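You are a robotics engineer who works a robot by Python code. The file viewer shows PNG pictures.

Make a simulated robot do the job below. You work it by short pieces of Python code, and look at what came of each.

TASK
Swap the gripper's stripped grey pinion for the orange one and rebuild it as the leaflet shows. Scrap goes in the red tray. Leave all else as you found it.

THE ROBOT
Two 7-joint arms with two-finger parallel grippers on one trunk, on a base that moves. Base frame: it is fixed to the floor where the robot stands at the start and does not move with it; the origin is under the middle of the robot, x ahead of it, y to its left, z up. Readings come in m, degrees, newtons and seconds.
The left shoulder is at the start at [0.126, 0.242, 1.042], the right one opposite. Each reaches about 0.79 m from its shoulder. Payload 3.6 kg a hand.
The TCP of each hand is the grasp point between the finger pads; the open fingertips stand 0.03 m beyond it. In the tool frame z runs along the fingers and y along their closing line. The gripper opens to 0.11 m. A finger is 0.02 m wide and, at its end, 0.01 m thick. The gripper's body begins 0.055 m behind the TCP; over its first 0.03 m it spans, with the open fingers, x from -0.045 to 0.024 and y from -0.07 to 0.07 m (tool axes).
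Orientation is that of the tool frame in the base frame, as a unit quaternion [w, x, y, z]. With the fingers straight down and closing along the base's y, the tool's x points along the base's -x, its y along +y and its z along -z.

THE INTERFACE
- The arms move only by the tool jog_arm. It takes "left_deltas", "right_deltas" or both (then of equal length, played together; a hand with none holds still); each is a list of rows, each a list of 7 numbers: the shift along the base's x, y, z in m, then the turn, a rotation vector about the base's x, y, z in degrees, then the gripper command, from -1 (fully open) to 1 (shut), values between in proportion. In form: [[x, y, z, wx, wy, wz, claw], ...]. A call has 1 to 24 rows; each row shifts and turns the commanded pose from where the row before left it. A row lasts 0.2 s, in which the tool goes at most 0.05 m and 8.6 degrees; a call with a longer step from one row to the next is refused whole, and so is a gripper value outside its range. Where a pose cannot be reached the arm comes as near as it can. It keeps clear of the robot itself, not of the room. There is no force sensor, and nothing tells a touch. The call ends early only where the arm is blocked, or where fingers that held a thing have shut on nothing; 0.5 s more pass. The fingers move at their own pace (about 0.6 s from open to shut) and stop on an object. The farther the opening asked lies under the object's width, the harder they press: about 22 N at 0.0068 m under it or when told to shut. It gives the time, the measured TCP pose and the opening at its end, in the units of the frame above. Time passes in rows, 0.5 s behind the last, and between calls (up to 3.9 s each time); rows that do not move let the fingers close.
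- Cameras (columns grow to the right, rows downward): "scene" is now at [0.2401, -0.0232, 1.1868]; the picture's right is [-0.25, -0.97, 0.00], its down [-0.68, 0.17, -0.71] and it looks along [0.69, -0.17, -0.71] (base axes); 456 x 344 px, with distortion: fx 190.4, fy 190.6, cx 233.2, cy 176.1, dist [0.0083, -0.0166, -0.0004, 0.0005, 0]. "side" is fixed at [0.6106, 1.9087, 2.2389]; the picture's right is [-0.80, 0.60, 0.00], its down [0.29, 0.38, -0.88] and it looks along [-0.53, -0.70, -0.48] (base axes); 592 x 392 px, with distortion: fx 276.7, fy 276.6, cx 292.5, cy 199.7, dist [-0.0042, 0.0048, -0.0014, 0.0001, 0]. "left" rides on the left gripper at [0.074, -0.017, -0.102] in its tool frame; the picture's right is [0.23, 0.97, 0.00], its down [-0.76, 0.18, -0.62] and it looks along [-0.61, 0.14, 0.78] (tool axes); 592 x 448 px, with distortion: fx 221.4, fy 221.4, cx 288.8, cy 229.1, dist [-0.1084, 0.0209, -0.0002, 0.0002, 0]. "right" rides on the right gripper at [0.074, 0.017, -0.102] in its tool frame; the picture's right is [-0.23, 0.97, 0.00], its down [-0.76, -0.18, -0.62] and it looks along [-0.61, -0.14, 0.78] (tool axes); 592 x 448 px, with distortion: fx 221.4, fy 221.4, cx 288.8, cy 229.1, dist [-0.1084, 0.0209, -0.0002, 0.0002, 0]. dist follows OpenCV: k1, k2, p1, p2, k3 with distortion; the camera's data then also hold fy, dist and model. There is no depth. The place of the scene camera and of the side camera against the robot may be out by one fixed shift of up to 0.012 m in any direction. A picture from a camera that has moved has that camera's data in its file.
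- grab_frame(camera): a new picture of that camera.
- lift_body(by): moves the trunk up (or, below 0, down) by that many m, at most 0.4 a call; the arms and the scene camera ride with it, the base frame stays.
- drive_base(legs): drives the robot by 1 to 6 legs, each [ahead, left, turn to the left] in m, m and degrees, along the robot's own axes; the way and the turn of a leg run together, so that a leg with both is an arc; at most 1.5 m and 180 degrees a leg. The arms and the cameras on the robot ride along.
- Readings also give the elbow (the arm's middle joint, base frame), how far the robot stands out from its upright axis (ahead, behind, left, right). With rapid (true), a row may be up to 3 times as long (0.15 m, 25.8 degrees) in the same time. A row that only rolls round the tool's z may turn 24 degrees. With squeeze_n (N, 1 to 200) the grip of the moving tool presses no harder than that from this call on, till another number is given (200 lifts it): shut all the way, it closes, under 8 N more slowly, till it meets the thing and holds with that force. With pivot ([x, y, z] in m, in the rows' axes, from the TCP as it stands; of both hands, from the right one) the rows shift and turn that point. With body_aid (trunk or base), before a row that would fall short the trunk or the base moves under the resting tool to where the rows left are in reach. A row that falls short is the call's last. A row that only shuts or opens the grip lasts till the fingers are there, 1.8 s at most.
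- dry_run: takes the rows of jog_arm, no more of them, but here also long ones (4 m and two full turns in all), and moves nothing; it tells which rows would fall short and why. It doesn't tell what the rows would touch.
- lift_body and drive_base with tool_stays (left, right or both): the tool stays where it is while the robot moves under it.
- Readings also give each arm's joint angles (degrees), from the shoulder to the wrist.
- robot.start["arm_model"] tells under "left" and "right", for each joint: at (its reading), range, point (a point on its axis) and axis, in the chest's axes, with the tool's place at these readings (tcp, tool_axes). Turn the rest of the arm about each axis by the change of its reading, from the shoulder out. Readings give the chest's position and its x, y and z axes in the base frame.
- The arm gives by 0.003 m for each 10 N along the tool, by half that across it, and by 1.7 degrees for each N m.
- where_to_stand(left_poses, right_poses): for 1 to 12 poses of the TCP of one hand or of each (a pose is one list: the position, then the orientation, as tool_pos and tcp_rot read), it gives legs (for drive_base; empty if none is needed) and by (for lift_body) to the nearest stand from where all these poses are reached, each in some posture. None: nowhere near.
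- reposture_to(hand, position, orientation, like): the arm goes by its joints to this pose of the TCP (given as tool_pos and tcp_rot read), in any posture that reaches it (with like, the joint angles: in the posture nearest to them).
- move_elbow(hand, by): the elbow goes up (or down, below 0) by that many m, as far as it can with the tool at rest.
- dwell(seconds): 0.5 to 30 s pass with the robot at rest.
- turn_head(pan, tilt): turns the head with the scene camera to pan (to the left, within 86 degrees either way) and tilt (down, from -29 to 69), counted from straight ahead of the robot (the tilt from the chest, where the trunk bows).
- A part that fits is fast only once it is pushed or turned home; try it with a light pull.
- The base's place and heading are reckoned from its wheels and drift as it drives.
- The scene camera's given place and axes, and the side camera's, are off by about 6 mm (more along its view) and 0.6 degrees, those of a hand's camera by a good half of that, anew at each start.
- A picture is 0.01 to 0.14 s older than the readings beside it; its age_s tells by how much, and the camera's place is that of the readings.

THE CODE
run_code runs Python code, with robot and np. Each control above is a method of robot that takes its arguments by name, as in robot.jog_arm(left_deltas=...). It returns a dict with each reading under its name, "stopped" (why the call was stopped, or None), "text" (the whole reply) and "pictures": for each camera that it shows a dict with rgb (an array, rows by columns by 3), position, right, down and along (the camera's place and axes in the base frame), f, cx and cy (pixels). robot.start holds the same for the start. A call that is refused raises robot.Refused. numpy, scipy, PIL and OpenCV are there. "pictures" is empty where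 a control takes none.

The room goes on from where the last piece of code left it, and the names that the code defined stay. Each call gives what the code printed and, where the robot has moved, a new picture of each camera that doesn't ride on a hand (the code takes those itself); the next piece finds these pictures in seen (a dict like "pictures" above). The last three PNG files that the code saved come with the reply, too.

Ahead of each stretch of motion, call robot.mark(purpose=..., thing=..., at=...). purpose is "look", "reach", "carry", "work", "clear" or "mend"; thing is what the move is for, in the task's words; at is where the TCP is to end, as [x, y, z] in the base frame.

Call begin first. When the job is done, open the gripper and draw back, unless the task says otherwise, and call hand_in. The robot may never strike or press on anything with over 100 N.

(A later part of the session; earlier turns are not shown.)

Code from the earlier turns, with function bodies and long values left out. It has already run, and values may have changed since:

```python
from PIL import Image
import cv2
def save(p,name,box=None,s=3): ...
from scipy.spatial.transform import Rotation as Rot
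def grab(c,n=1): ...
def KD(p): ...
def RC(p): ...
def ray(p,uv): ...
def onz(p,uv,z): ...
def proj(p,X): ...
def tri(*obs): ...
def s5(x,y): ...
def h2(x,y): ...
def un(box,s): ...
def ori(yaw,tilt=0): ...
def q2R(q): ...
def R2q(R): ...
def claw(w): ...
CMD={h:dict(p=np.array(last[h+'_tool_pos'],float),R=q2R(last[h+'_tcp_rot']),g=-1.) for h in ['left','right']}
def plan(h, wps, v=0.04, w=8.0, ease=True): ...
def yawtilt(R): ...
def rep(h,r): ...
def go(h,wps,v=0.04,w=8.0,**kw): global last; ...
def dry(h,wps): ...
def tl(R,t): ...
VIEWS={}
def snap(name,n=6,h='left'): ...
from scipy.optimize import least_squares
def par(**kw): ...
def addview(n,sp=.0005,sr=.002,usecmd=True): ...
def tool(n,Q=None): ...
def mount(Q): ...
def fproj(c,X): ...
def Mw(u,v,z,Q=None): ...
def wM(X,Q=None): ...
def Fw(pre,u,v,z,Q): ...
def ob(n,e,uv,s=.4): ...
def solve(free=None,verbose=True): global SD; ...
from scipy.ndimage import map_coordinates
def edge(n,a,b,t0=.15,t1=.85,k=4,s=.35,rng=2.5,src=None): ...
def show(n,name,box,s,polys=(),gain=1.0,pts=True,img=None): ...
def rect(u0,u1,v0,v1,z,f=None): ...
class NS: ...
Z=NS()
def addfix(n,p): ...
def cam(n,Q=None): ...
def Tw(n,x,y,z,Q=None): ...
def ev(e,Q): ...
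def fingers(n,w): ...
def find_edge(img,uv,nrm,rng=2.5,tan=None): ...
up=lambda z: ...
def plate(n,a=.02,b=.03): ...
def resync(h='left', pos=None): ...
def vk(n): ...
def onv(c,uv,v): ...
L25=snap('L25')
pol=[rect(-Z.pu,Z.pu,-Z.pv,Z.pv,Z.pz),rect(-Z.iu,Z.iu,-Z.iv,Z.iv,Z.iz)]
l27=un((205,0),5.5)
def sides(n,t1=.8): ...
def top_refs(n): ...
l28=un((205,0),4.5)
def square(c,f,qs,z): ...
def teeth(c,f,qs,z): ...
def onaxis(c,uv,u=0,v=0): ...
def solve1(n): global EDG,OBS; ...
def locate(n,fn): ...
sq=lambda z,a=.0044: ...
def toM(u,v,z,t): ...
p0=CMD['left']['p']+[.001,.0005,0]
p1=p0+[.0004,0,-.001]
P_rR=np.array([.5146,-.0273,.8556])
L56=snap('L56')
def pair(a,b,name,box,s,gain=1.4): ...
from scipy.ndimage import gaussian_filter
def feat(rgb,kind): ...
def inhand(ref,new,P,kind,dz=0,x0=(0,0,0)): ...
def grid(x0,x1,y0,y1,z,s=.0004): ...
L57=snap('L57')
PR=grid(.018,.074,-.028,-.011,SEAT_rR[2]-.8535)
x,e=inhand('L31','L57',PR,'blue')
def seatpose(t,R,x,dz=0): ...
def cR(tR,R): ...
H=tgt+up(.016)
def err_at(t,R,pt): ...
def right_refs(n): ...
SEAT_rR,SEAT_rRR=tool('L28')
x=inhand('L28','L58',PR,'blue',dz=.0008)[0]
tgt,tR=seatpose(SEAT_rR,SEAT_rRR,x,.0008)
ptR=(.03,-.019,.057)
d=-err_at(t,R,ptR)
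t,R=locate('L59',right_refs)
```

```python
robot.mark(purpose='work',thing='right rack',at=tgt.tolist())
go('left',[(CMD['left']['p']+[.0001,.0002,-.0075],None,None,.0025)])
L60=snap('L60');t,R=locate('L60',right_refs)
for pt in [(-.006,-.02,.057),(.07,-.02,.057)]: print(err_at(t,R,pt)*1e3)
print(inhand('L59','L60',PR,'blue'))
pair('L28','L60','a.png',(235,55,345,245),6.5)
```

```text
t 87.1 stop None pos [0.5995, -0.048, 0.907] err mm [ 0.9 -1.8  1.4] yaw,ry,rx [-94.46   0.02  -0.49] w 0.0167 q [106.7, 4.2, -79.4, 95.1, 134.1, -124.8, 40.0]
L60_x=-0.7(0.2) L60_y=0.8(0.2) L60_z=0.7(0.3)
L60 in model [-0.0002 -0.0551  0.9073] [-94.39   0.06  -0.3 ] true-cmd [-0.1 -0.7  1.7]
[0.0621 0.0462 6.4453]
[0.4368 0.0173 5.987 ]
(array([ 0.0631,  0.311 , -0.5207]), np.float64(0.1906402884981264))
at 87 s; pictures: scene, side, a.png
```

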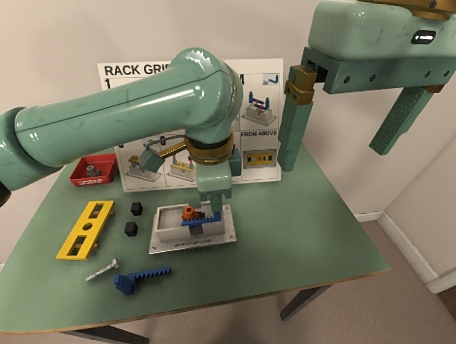

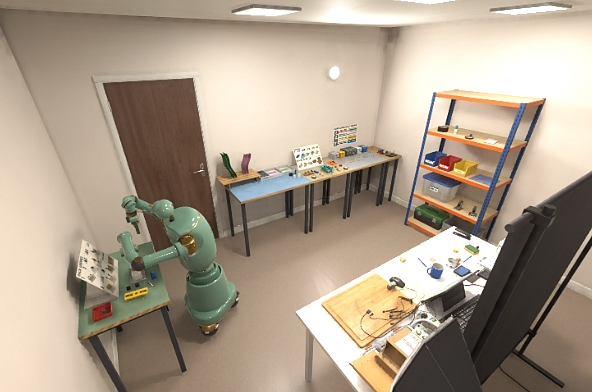

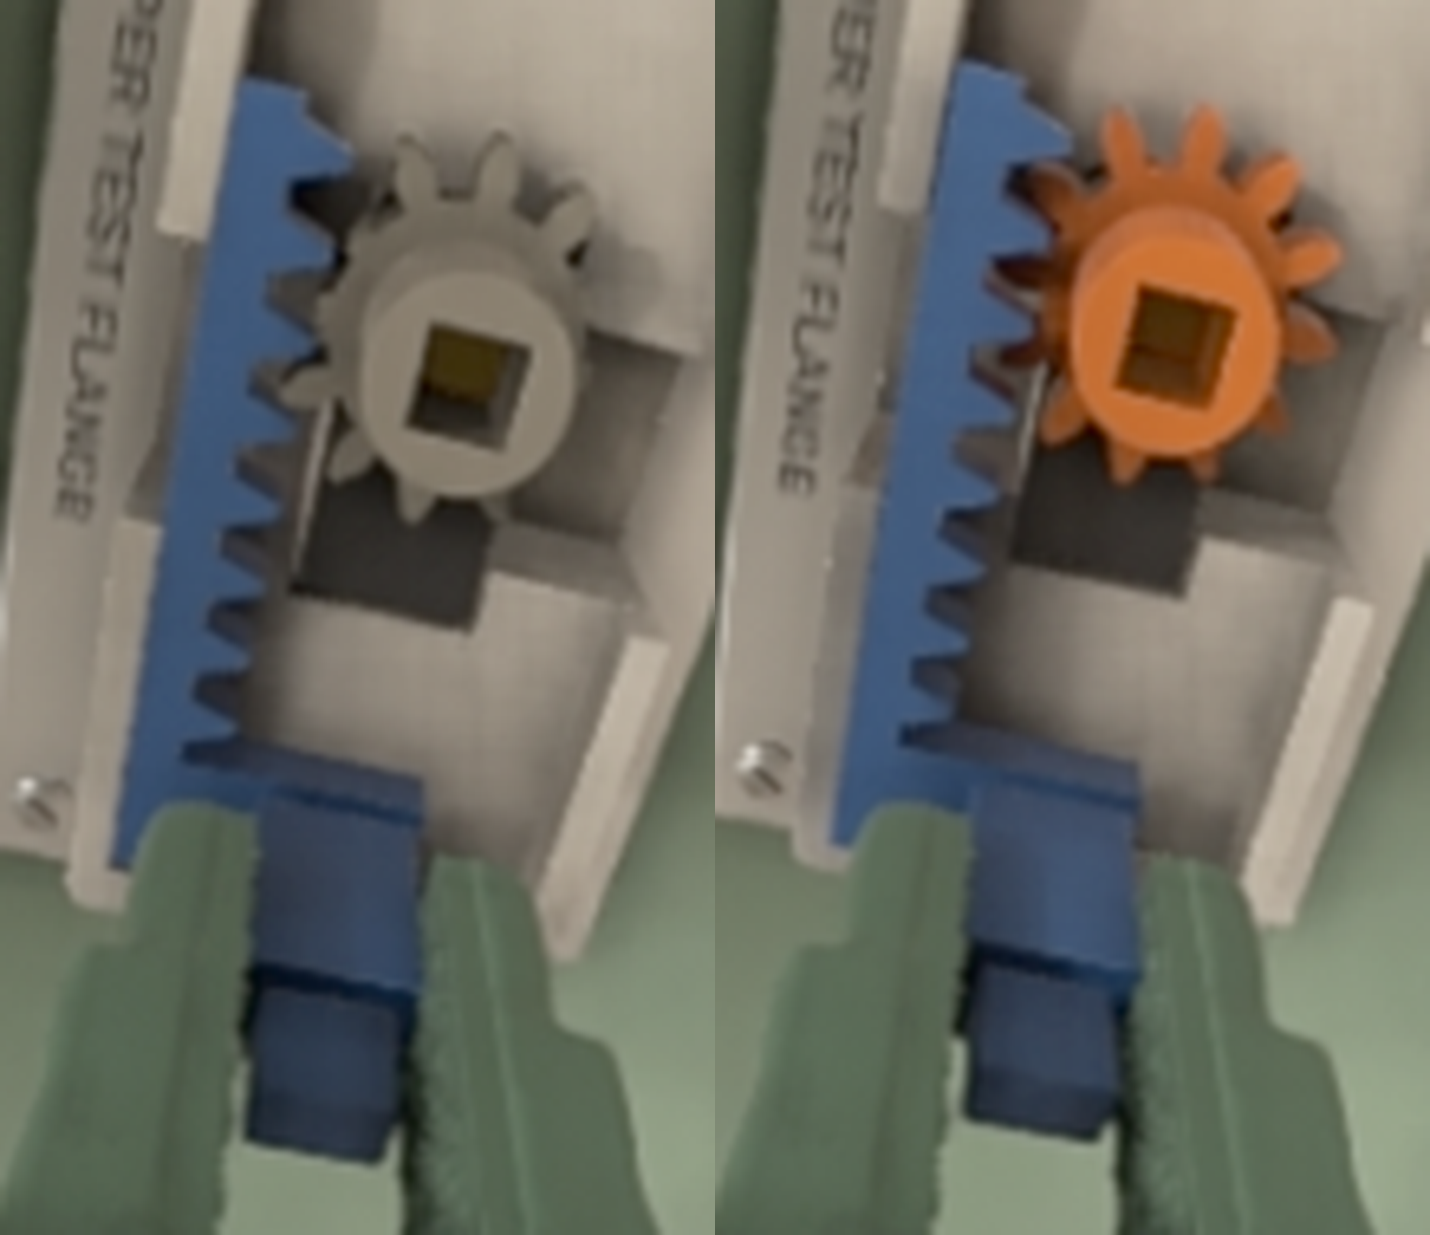

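```python
p0=CMD['left']['p']+[-.0001,0,-.0064]
go('left',[(p0-up(.004),None,None,.0027)])
L61=snap('L61');t,R=locate('L61',right_refs);print(err_at(t,R,ptR)*1e3)
robot.mark(purpose='clear',thing='right rack',at=(tgt+up(.05)).tolist())
go('left',[(p0,),(p0,None,.03)])
L62=snap('L62');t,R=locate('L62',right_refs);print(err_at(t,R,ptR)*1e3)
def warp_pair(ref,new,z,u0,u1,v0,v1,name,res=.0001,gain=1.4):
    U,V=np.meshgrid(np.arange(u0,u1,res),np.arange(v1,v0,-res));c_,s_=np.cos(Z.th),np.sin(Z.th)
    X=np.c_[Z.cx+c_*U.ravel()-s_*V.ravel(),Z.cy+s_*U.ravel()+c_*V.ravel(),np.full(U.size,z)];out=[]
    for n in(ref,new):
        uv=fproj(cam(n),X).astype(np.float32);im=cv2.remap(VIEWS[n]['rgb'],uv[:,0].reshape(U.shape),uv[:,1].reshape(U.shape),cv2.INTER_CUBIC);im=(255*(im/255.)**(1/gain)).astype(np.uint8)
        im[::int(.01/res),::4]=(0,255,255);im[::4,::int(.01/res)]=(0,255,255);out.append(im)
    Image.fromarray(np.concatenate(out,1)).save(name)
warp_pair('L27','L62',.8535,-.035,.035,-.105,.025,'a.png')
```

```text
t 88.1 stop None pos [0.5994, -0.0474, 0.9013] err mm [ 0.9 -1.2  6.1] yaw,ry,rx [-94.62   0.08  -0.08] w 0.0167 q [105.9, 4.0, -79.8, 95.0, 133.0, -124.5, 39.7]
L61_x=-0.2(0.2) L61_y=0.2(0.2) L61_z=-0.5(0.3)
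L61 in model [-0.0003 -0.0553  0.9014] [-94.52   0.02  -0.1 ] true-cmd [-0.1 -0.9  6.3]
[0.2755 0.0631 0.4821]
t 89.1 stop None pos [0.5986, -0.0478, 0.8999] err mm [ 0.1 -1.6  0.7] yaw,ry,rx [-94.62   0.16   0.01] w 0.0298 q [105.9, 3.9, -79.9, 94.9, 133.0, -124.4, 39.6]
L62_x=-0.1(0.2) L62_y=-0.3(0.2) L62_z=0.1(0.3)
L62 in model [-0.0003 -0.0563  0.9   ] [-94.52   0.11  -0.03] true-cmd [-0.1 -1.9  0.9]
[ 0.1323 -0.9033 -0.8558]
at 89 s; pictures: scene, side, a.png
```

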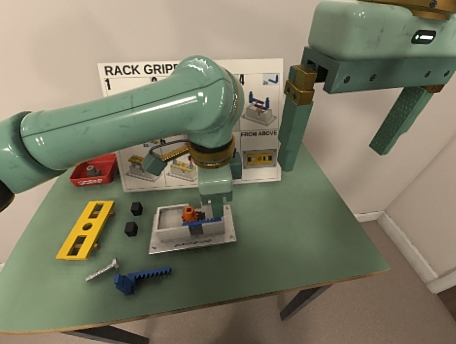

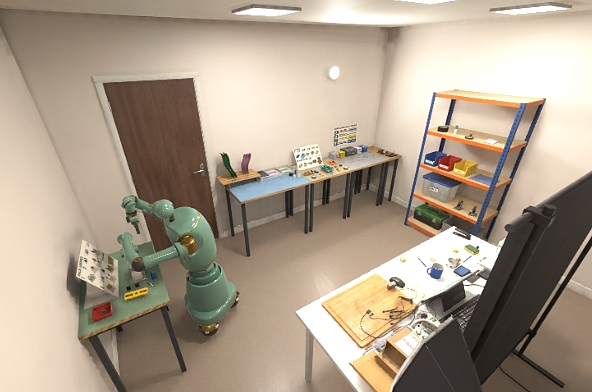

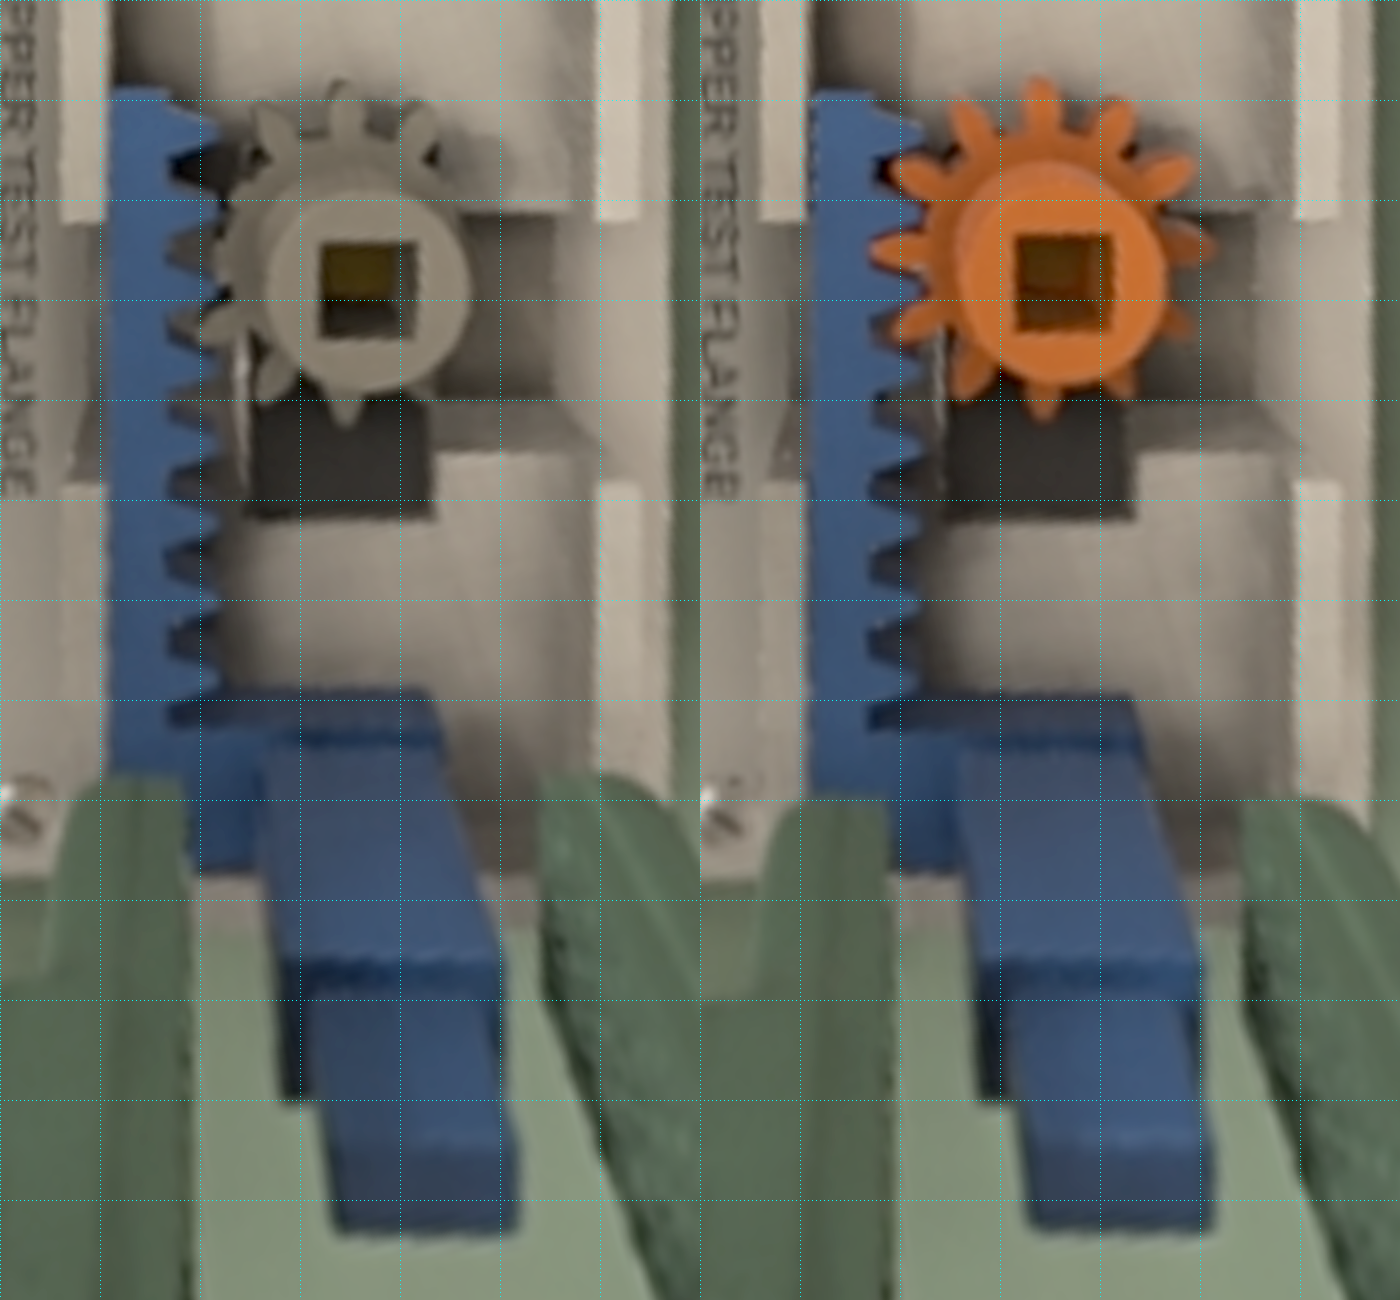

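```python
P_rL=np.array([.5075,.1308,.8564]);p0=CMD['left']['p']
robot.mark(purpose='reach',thing='left rack',at=P_rL.tolist())
go('left',[(p0+up(.044),None,None,.023),((.58,-.01,.952),),((.52,.11,.925),ori(-94.1)),(P_rL+up(.048),),(P_rL+up(.008),None,None,.021),(P_rL,None,None,.004)],v=.046)
L63=snap('L63');addview('L63',usecmd=False);print(L63['T0'][0])
pair('L26','L63','a.png',(240,150,340,270),7)
```

```text
t 91.7 stop None pos [0.5072, 0.1304, 0.8566] err mm [-0.3 -0.4  0.2] yaw,ry,rx [-94.13  -0.01   0.16] w 0.0298 q [98.3, 38.8, -79.8, 137.7, 130.5, -121.7, 45.9]
[0.5067 0.1308 0.8565]
at 92 s; pictures: scene, side, a.png
```

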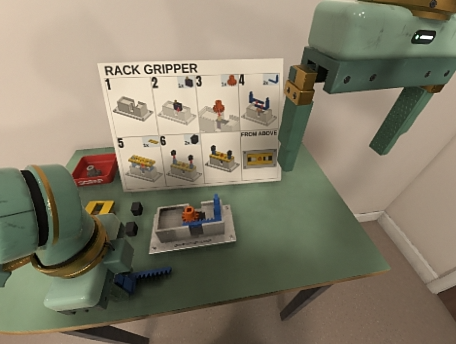

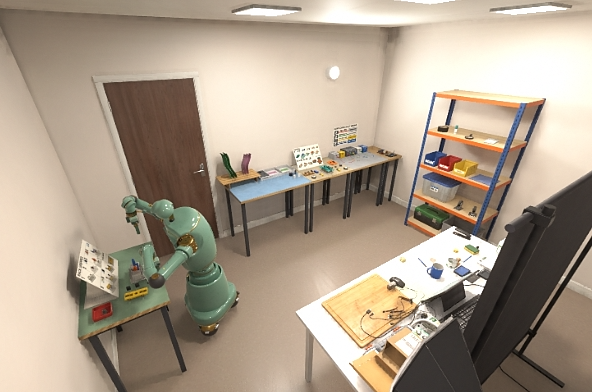

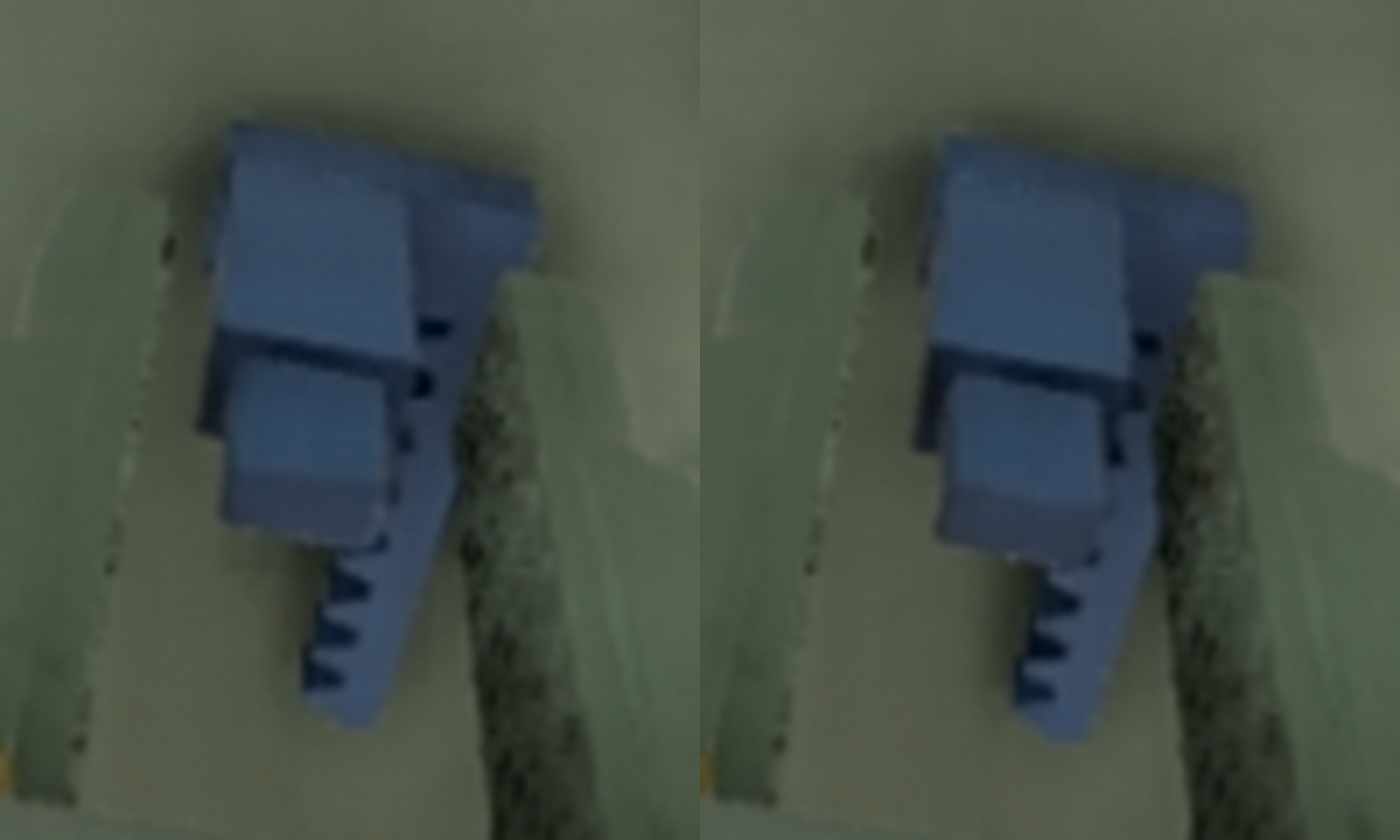

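```python
P_rL=P_rL+[.001,0,.0006]
go('left',[(P_rL,None,.025),(P_rL,None,0)])
L64=snap('L64');addview('L64',usecmd=False);print(L64['T0'][0],L25['T0'][0])
def inhand4(ref,new,P,kind,dz0,sdz=.5,w=1.):
    cT=cam('T');F0=feat(VIEWS[ref]['rgb'],kind);F1=feat(VIEWS[new]['rgb'],kind)
    smp=lambda F,X:map_coordinates(F,fproj(cT,X).T[::-1],order=1)
    a=smp(F0,P);a=(a-a.mean())/a.std()
    def res(x):
        X=Rot.from_euler('z',x[2],degrees=True).apply(P)+np.array([x[0],x[1],x[3]])*1e-3;b=smp(F1,X);return np.r_[(b-b.mean())/b.std()-a,w*(x[3]-dz0)/sdz]
    r=min((least_squares(res,[s,0,0,dz0],loss='soft_l1',f_scale=.3) for s in(-1.5,.01,1.5)),key=lambda r:r.cost)
    return r.x,np.sqrt(np.mean(r.fun**2))
SEAT_rL,SEAT_rLR=tool('L23');zz=SEAT_rL[2]
PL=np.concatenate([grid(.003,.012,-.009,.026,zz-.8438),grid(-.074,-.044,.009,.022,zz-.8535),grid(-.006,.001,-.007,.002,zz-.9032,.0003)])
dz0=(L64['T0'][0][2]-.8577)*1e3
print(inhand4('L25','L64',PL,'blue',dz0,w=0));x,e=inhand4('L25','L64',PL,'blue',dz0,w=.7);print(x,e)
print('slip since removal',inhand4('L24','L25',PL,'blue',0,w=3))
tgt,tR=seatpose(SEAT_rL,SEAT_rLR,x,x[3]*1e-3);print(wM(tgt),yawtilt(tR))
pair('L25','L64','b.png',(240,150,340,270),7)
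H=tgt+up(.016)
robot.mark(purpose='carry',thing='left rack',at=H.tolist())
go('left',[(P_rL+up(.03),),((.522,.12,.925),),((.57,.085,.945),),(H+[-.003,.002,.022],),(H+up(.008),),(H,None,None,.004)])
def left_refs(n):
    plate(n,.03,.06);edge(n,'M(-iu,iv,iz)','M(iu,iv,iz)',.04,.24,3,rng=2);edge(n,'M(-iu,iv,iz)','M(-iu,.048,iz)',.2,.8,3,rng=2)
L65=snap('L65');t,R=locate('L65',left_refs)
ptL=(-.03,.019,.057)
def errL():
    for pt in [(.007,.02,.057),ptL,(-.07,.02,.057)]: print(err_at(t,R,pt)*1e3)
errL()
show('L65','a.png',(225,100,375,275),6,pol+[sq(Z.hz)],gain=1.4)
```

```text
t 92.4 stop None pos [0.5074, 0.1313, 0.8574] err mm [-1.1  0.5  0.4] yaw,ry,rx [-94.13  -0.01   0.16] w 0.0169 q [98.4, 38.8, -79.8, 137.6, 130.7, -121.8, 45.7]
[0.5072 0.1304 0.8575] [0.5072 0.1297 0.8578]
(array([-1.083 ,  0.1317, -0.4304,  1.175 ]), np.float64(0.10658713378563299))
[-1.0638  0.1256 -0.4317  1.1438] 0.10964435032527936
slip since removal (array([ 0.1984, -0.0833, -0.0233, -0.2472]), np.float64(0.1263965063719185))
[-0.0007  0.0544  0.9016] [-94.3766  -0.1601  -0.1072]
t 94.6 stop None pos [0.6077, 0.0618, 0.9188] err mm [ 1.3 -0.5  1.2] yaw,ry,rx [-94.13  -0.01   0.16] w 0.0169 q [107.1, 23.1, -77.4, 108.6, 139.4, -127.7, 37.2]
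L65_x=0.1(0.2) L65_y=-0.5(0.2) L65_z=0.1(0.4)
L65 in model [-0.0001  0.0535  0.9193] [-94.07   0.01   0.13] true-cmd [ 0.6 -0.9  1.7]
[ 0.3572 -0.58   17.6872]
[ 0.5574 -0.6002 17.5491]
[ 0.7746 -0.6108 17.393 ]
at 95 s; pictures: scene, side, b.png, a.png
```

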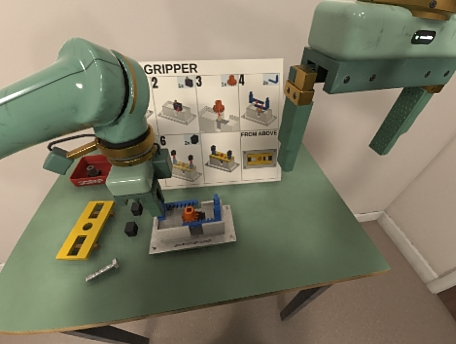

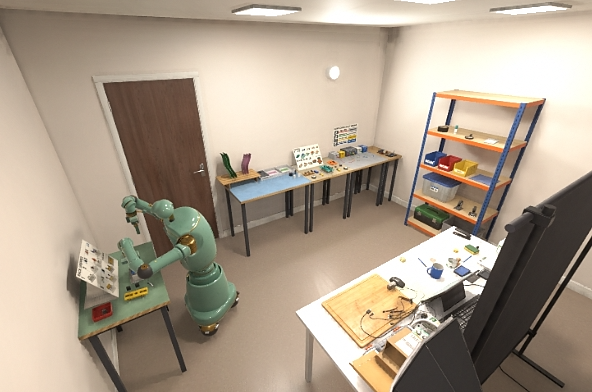

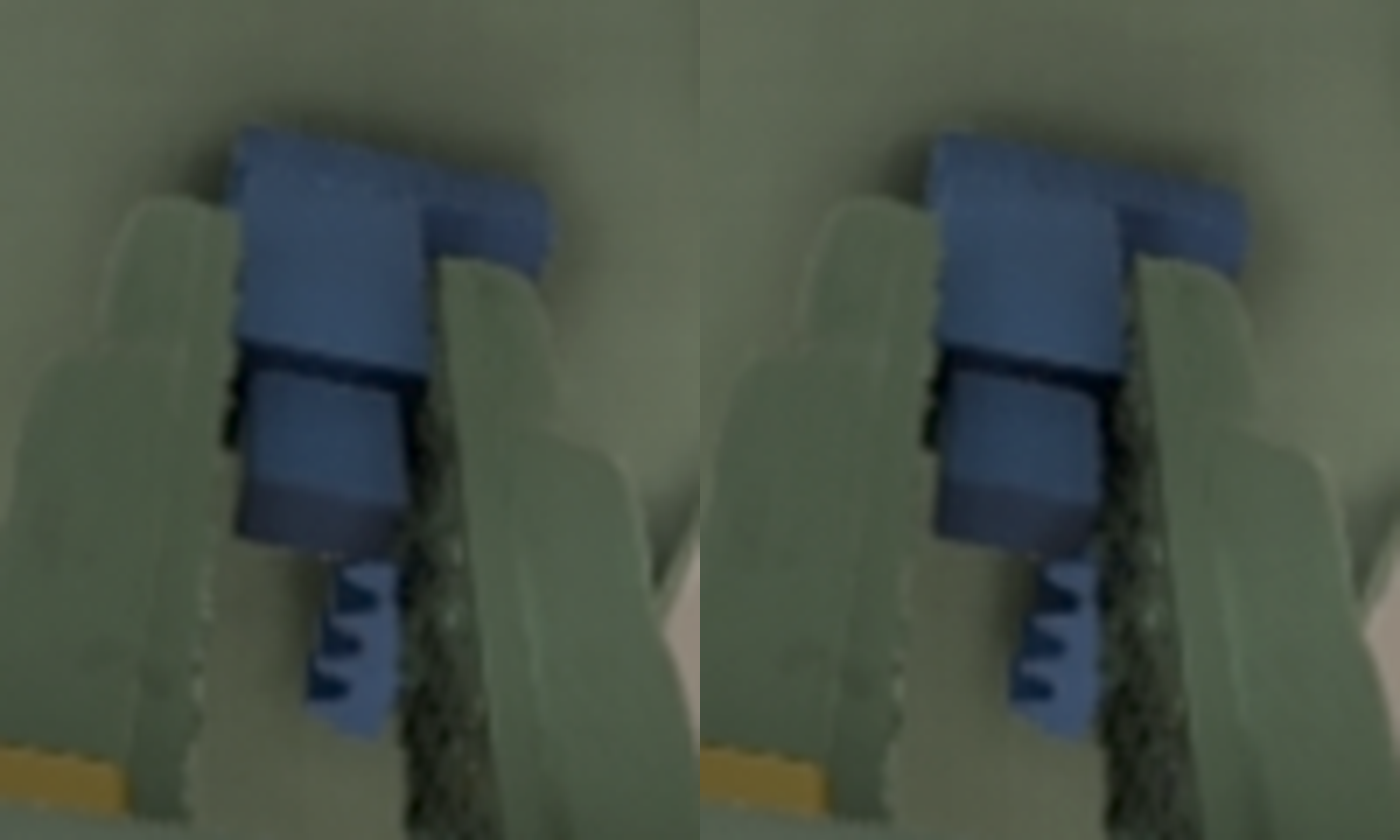

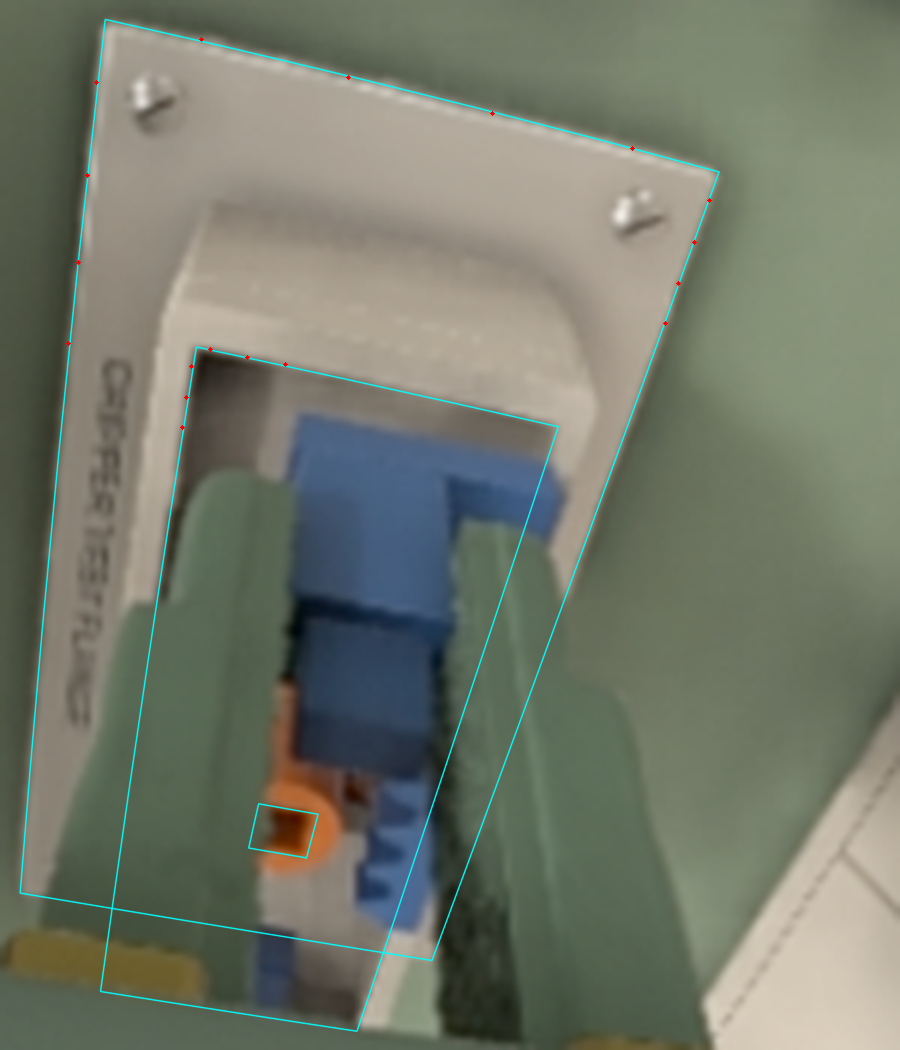

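```python
print(inhand4('L24','L65',PL,'blue',0,w=0),inhand4('L24','L65',PL,'lum',0,w=0))
x=np.array([-.8,.1,-.35,.5]);tgt,tR=seatpose(SEAT_rL,SEAT_rLR,x,x[3]*1e-3)
d=-err_at(t,R,ptL);d[2]=-.005;print(d)
go('left',[(CMD['left']['p']+d,None,None,.0026)])
L66=snap('L66');t,R=locate('L66',left_refs);errL()
```

```text
(array([-1.3305,  1.4126,  0.7277,  2.2383]), np.float64(0.30832994644312617)) (array([ 2.6485, -0.4064, -0.1727, -2.9152]), np.float64(0.3103115551774978))
[-0.0005  0.0004 -0.005 ]
t 95.2 stop None pos [0.6061, 0.0615, 0.9142] err mm [ 0.2 -1.1  1.6] yaw,ry,rx [-94.13  -0.01   0.16] w 0.0169 q [106.3, 23.2, -77.5, 109.0, 138.6, -127.4, 37.1]
L66_x=0.2(0.2) L66_y=-0.2(0.2) L66_z=-0.0(0.4)
L66 in model [-0.0006  0.0538  0.9141] [-94.09   0.04   0.17] true-cmd [ 0.5 -1.   1.5]
[-0.2004 -0.0335 13.1277]
[-0.0706 -0.0464 12.9617]
[ 0.0703 -0.0531 12.7742]
at 95 s; pictures: scene, side
```

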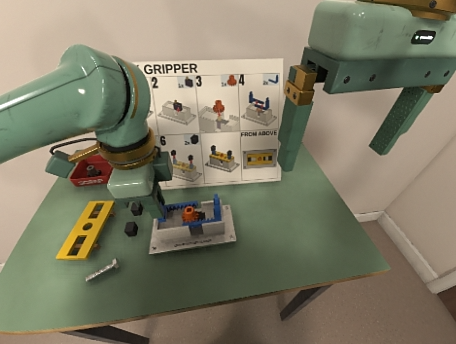

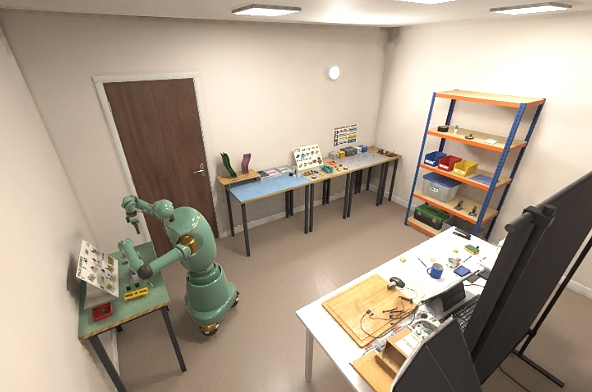

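```python
robot.mark(purpose='work',thing='left rack',at=tgt.tolist())
go('left',[(CMD['left']['p']+[0,0,-.007],None,None,.0024)])
L67=snap('L67');t,R=locate('L67',left_refs);errL()
pair('L66','L67','a.png',(240,150,340,270),7)
```

```text
t 96.2 stop None pos [0.6062, 0.0626, 0.9056] err mm [ 0.3 -0.   0. ] yaw,ry,rx [-94.13  -0.01   0.16] w 0.0169 q [105.1, 23.4, -77.7, 109.5, 137.0, -127.0, 36.9]
no edge L67 M(-iu,iv,iz) M(iu,iv,iz)
L67_x=0.3(0.2) L67_y=-1.1(0.2) L67_z=0.9(0.4)
L67 in model [-0.0011  0.0542  0.9057] [-94.06   0.02   0.19] true-cmd [ 0.1 -0.5  0.1]
[-0.5912  0.51    4.7135]
[-0.4391  0.4949  4.5367]
[-0.274   0.4872  4.338 ]
at 96 s; pictures: scene, side, a.png
```

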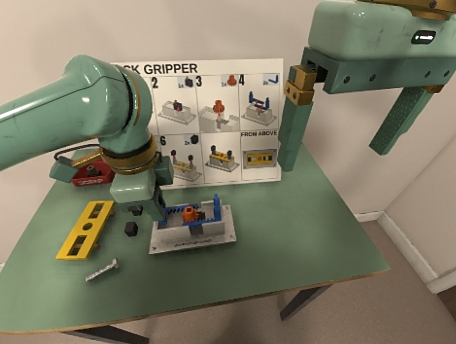

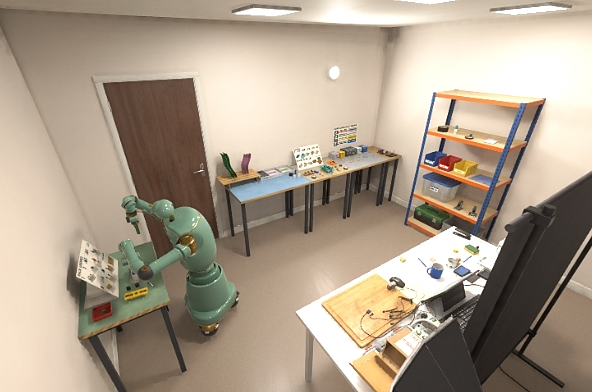

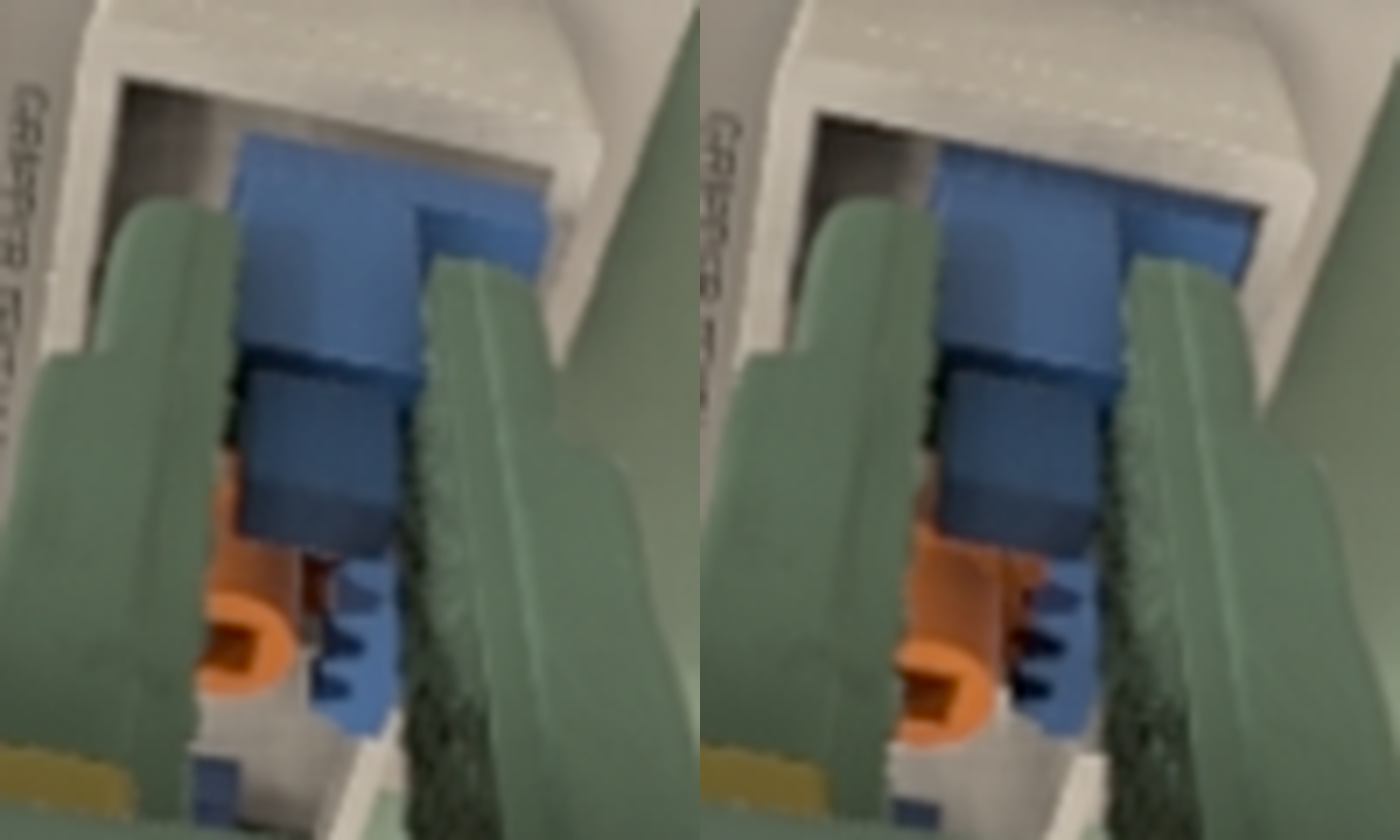

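```python
p0=CMD['left']['p']+[.0005,-.0003,-.005]
go('left',[(p0-up(.004),None,None,.0027)])
L68=snap('L68');t,R=locate('L68',left_refs);errL()
robot.mark(purpose='clear',thing='left rack',at=(tgt+up(.05)).tolist())
go('left',[(p0-up(.0005),),(p0-up(.0005),None,.03)])
L69=snap('L69');t,R=locate('L69',left_refs)
warp_pair('L22','L69',.8535,-.035,.035,-.04,.075,'a.png')
```

```text
t 97.2 stop None pos [0.6067, 0.0616, 0.9019] err mm [ 0.3 -0.7  5.3] yaw,ry,rx [-94.13  -0.08  -0.08] w 0.0169 q [104.3, 23.4, -77.7, 109.5, 135.9, -126.7, 36.6]
L68_x=-0.2(0.2) L68_y=-0.1(0.2) L68_z=-0.1(0.3)
L68 in model [-0.0005  0.054   0.9017] [-94.05  -0.12   0.03] true-cmd [ 0.2 -0.5  5.1]
[0.1175 0.0491 0.766 ]
[0.2743 0.0334 0.6802]
[0.4445 0.0252 0.5855]
t 98.0 stop None pos [0.6068, 0.0612, 0.9014] err mm [ 0.4 -1.1  1.3] yaw,ry,rx [-94.13   0.    -0.  ] w 0.03 q [104.5, 23.3, -77.8, 109.4, 136.0, -126.6, 36.5]
L69_x=-0.6(0.2) L69_y=-0.5(0.2) L69_z=0.3(0.3)
L69 in model [-0.0004  0.0535  0.901 ] [-94.03   0.01   0.08] true-cmd [ 0.3 -1.   1. ]
at 98 s; pictures: scene, side, a.png
```

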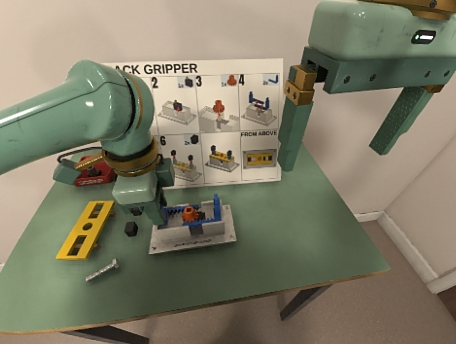

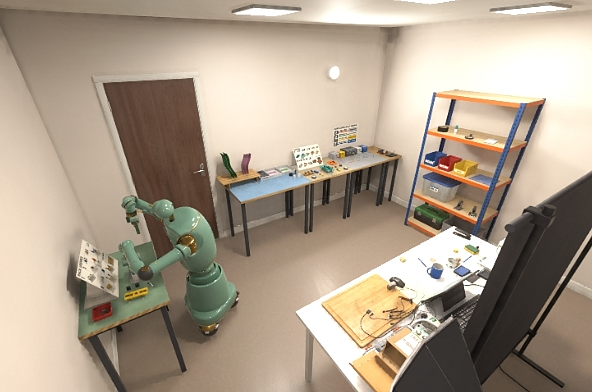

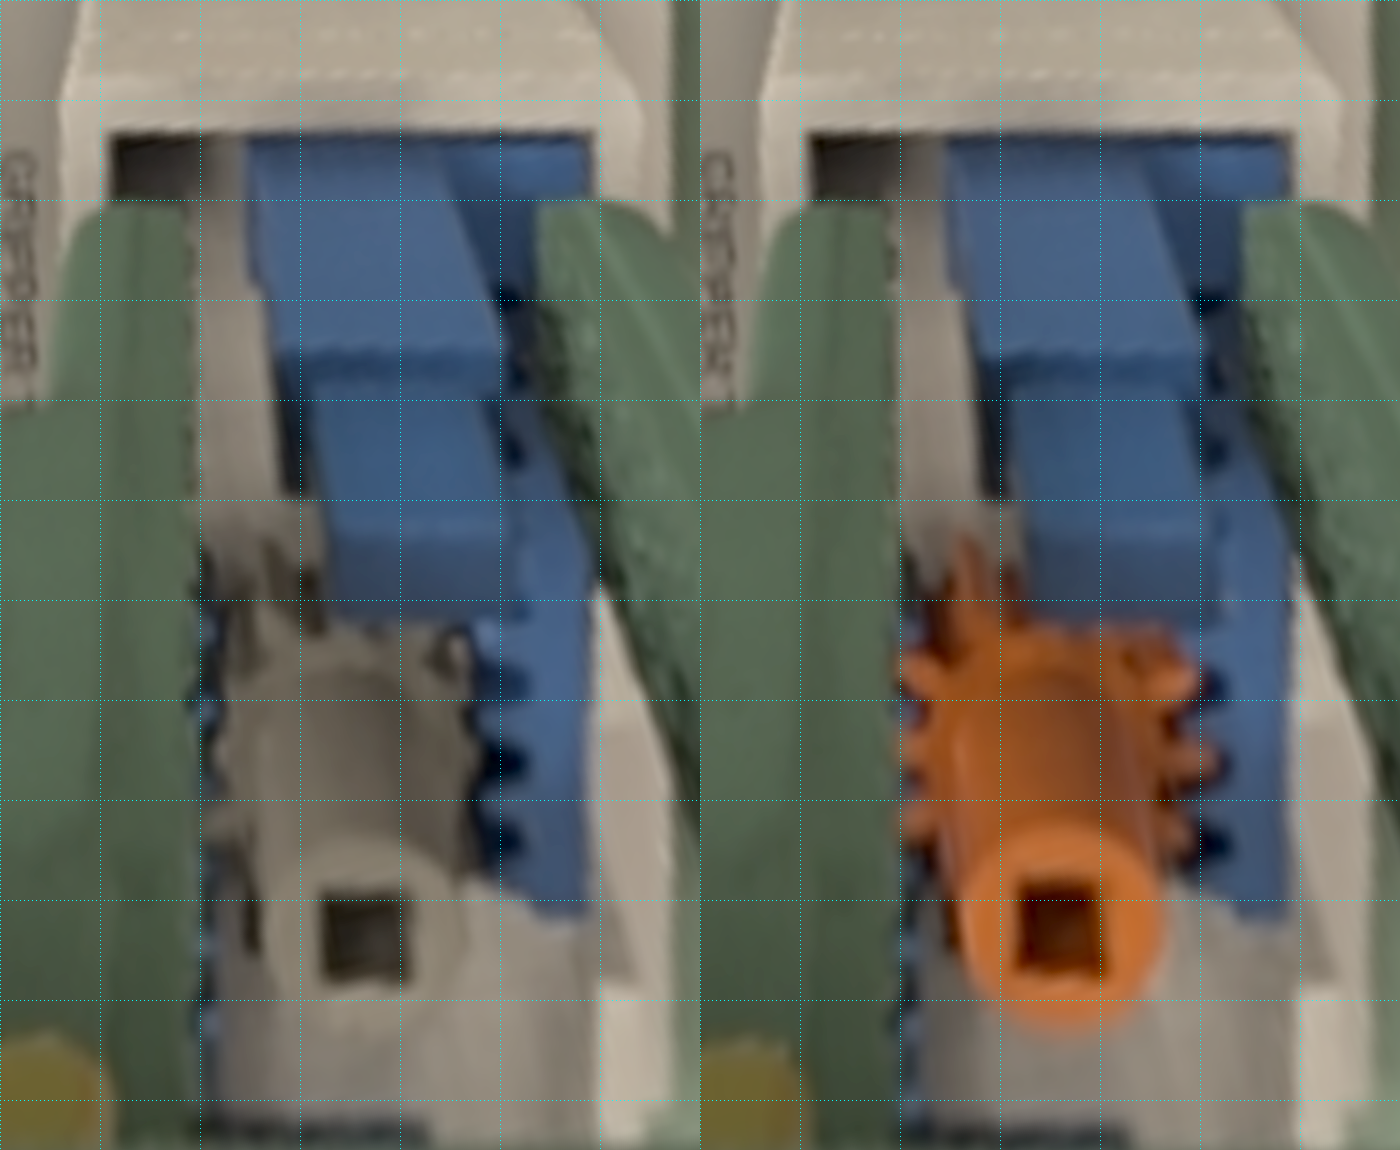

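```python
SEAT_c,SEAT_cR=tool('L16');zc=SEAT_c[2]-Z.cz
def band(x0,x1,y0,y1,w=.002): 
    g=grid(x0-w,x1+w,y0-w,y1+w,zc,.0005);m=(g[:,0]>x0+w)&(g[:,0]<x1-w)&(g[:,1]>y0+w)&(g[:,1]<y1-w);return g[~m]
PC=np.concatenate([band(.02,.0626,-.0097,.0097),band(-.045,-.02,-.0097,.0097),grid(.015,.069,-.031,-.0265,zc,.0005),grid(.015,.069,.0265,.031,zc,.0005),grid(.065,.0695,-.027,.027,zc,.0005)])
print('drop at release',inhand4('L19','L20',PC,'yellow',0,w=0),'slip',inhand4('L16','L19',PC,'yellow',0,w=0))
P_c=np.array([.6462,.2277,.845]);p0=CMD['left']['p']
robot.mark(purpose='reach',thing='yellow cover',at=P_c.tolist())
go('left',[(p0+up(.044),None,None,.023),((.62,.12,.95),ori(-60),.05),((.642,.21,.915),ori(-20),.072),(P_c+up(.04),ori(-11.9)),(P_c+up(.008),None,None,.017),(P_c,None,None,.004)])
L70=snap('L70');addview('L70',usecmd=False);print(L70['T0'][0])
print(inhand4('L19','L70',PC,'yellow',0,w=0))
R70=grab('right',4);S70=grab('scene',4)
pair('L19','L70','a.png',(165,0,435,280),2.7,1.1);save(S70,'b.png',(142,184,242,260),11)
```

```text
drop at release (array([ 0.313 , -0.3494,  0.392 ,  1.6883]), np.float64(0.10242353522366807)) slip (array([-0.5009,  0.0256,  0.0767,  2.8616]), np.float64(0.7733535985666402))
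t 101.9 stop None pos [0.6466, 0.2276, 0.8472] err mm [ 0.4 -0.1  2.2] yaw,ry,rx [-11.93  -0.01   0.11] w 0.072 q [108.5, 50.3, -92.3, 111.6, 124.2, -107.3, 83.3]
[0.6463 0.2276 0.8472]
(array([ 0.2595, -0.2539, -0.103 ,  0.7064]), np.float64(0.09641555710415571))
at 102 s; pictures: scene, side, a.png, b.png
```

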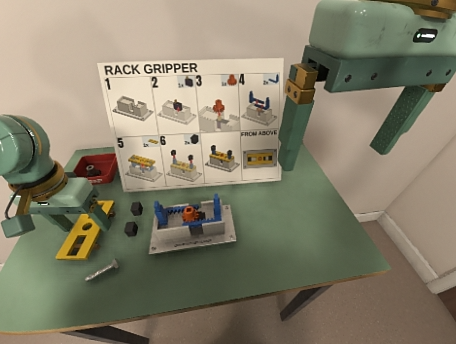

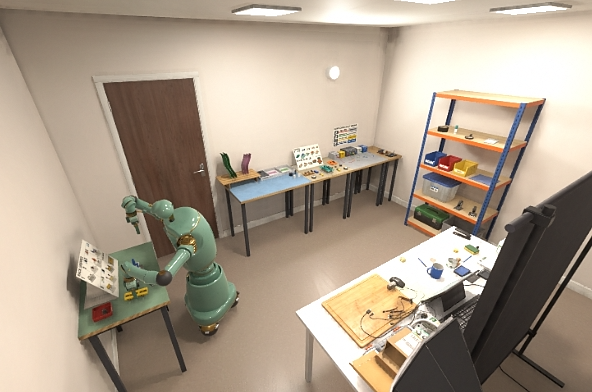

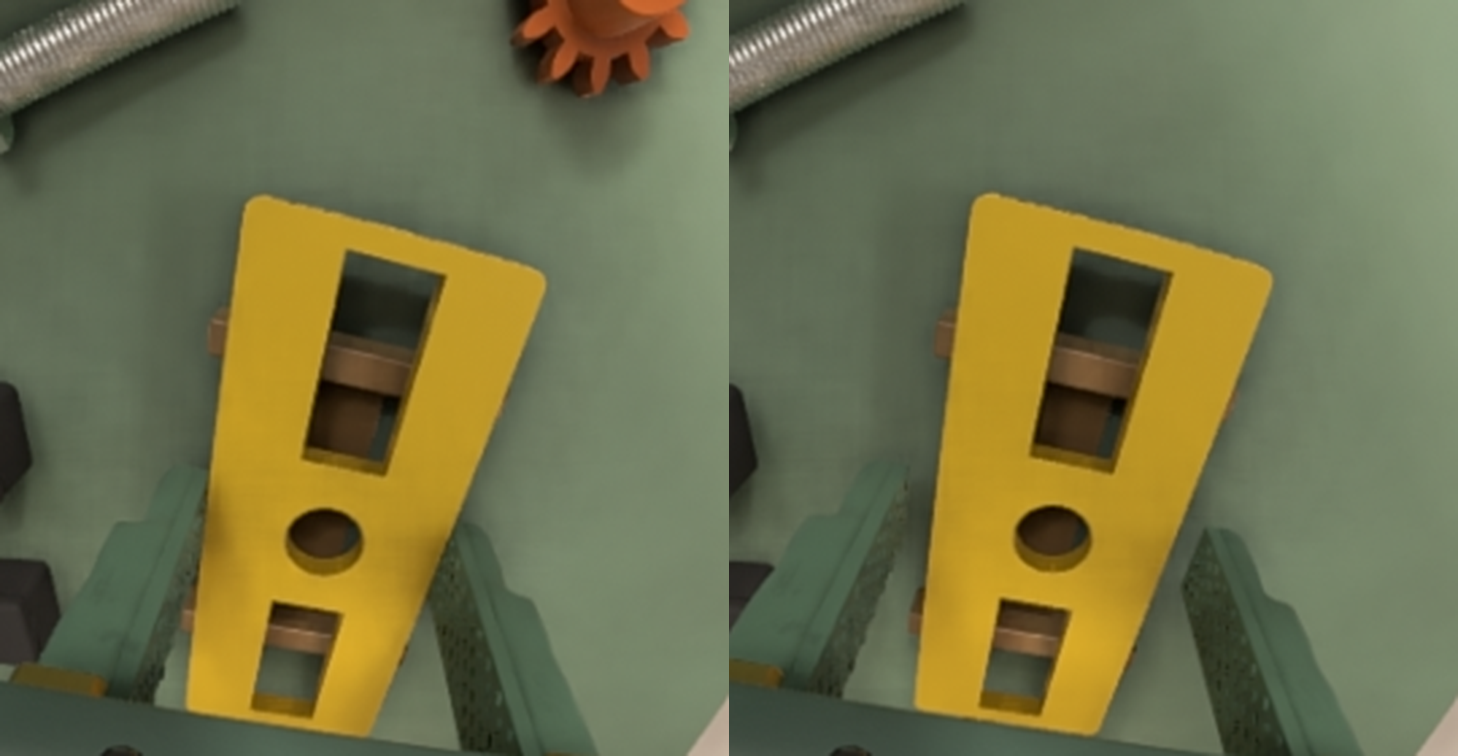

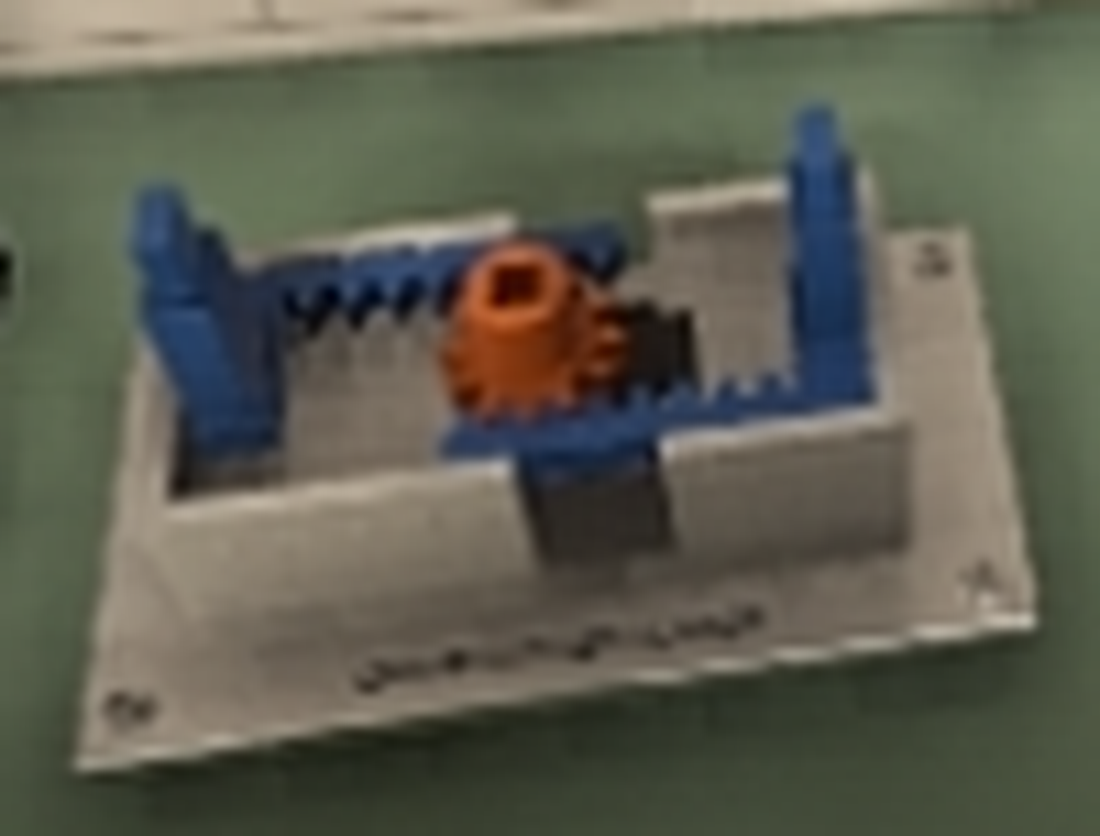

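```python
P_c=P_c-up(.0012)
go('left',[(P_c,None,.064),(P_c,None,0)])
L71=snap('L71');addview('L71',usecmd=False)
x,e=inhand4('L19','L71',PC,'yellow',0,w=0);print(x,e);XC=x
tgt,tR=seatpose(SEAT_c,SEAT_cR,x,x[3]*1e-3);print(wM(tgt),yawtilt(tR))
H=tgt+up(.054)
robot.mark(purpose='carry',thing='yellow cover',at=H.tolist())
go('left',[(P_c+up(.03),None,None,.016),((.641,.205,.935),ori(-20)),((.62,.10,.965),ori(-60)),(H+[.001,.006,.018],ori(yawtilt(tR)[0])),(H+up(.006),),(H,None,None,.003)])
def cover_refs(n): plate(n,0,.072)
L72=snap('L72');t,R=locate('L72',cover_refs)
def errC():
    for pt in [(.055,0,.032),(0,0,.032),(-.055,0,.032)]: print(err_at(t,R,pt)*1e3)
errC()
show('L72','a.png',(165,0,435,280),4,gain=1.2)
```

```text
t 102.8 stop None pos [0.6469, 0.2277, 0.8467] err mm [0.7 0.  2.9] yaw,ry,rx [-11.93   0.    -0.  ] w 0.0576 q [108.4, 50.3, -92.2, 111.4, 124.2, -107.2, 83.1]
[ 0.6282  0.0201 -0.1143  0.2287] 0.0940521475784747
[ 0.     -0.0002  0.8868] [-94.4038  -0.0292  -0.0657]
t 106.6 stop None pos [0.6033, 0.0054, 0.942] err mm [ 0.4 -2.4  1.2] yaw,ry,rx [-94.46  -0.07  -0.41] w 0.0576 q [111.0, 13.2, -77.4, 101.2, 141.7, -127.8, 40.1]
L72_x=0.1(0.3) L72_y=0.8(0.3) L72_z=0.2(0.4)
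L72 in model [ 0.0006 -0.0021  0.9426] [-94.38  -0.09  -0.18] true-cmd [ 0.4 -1.9  1.8]
[ 0.4545 -1.997  55.7232]
[ 0.4786 -1.9986 55.8328]
[ 0.5027 -2.0002 55.9424]
at 107 s; pictures: scene, side, a.png
```

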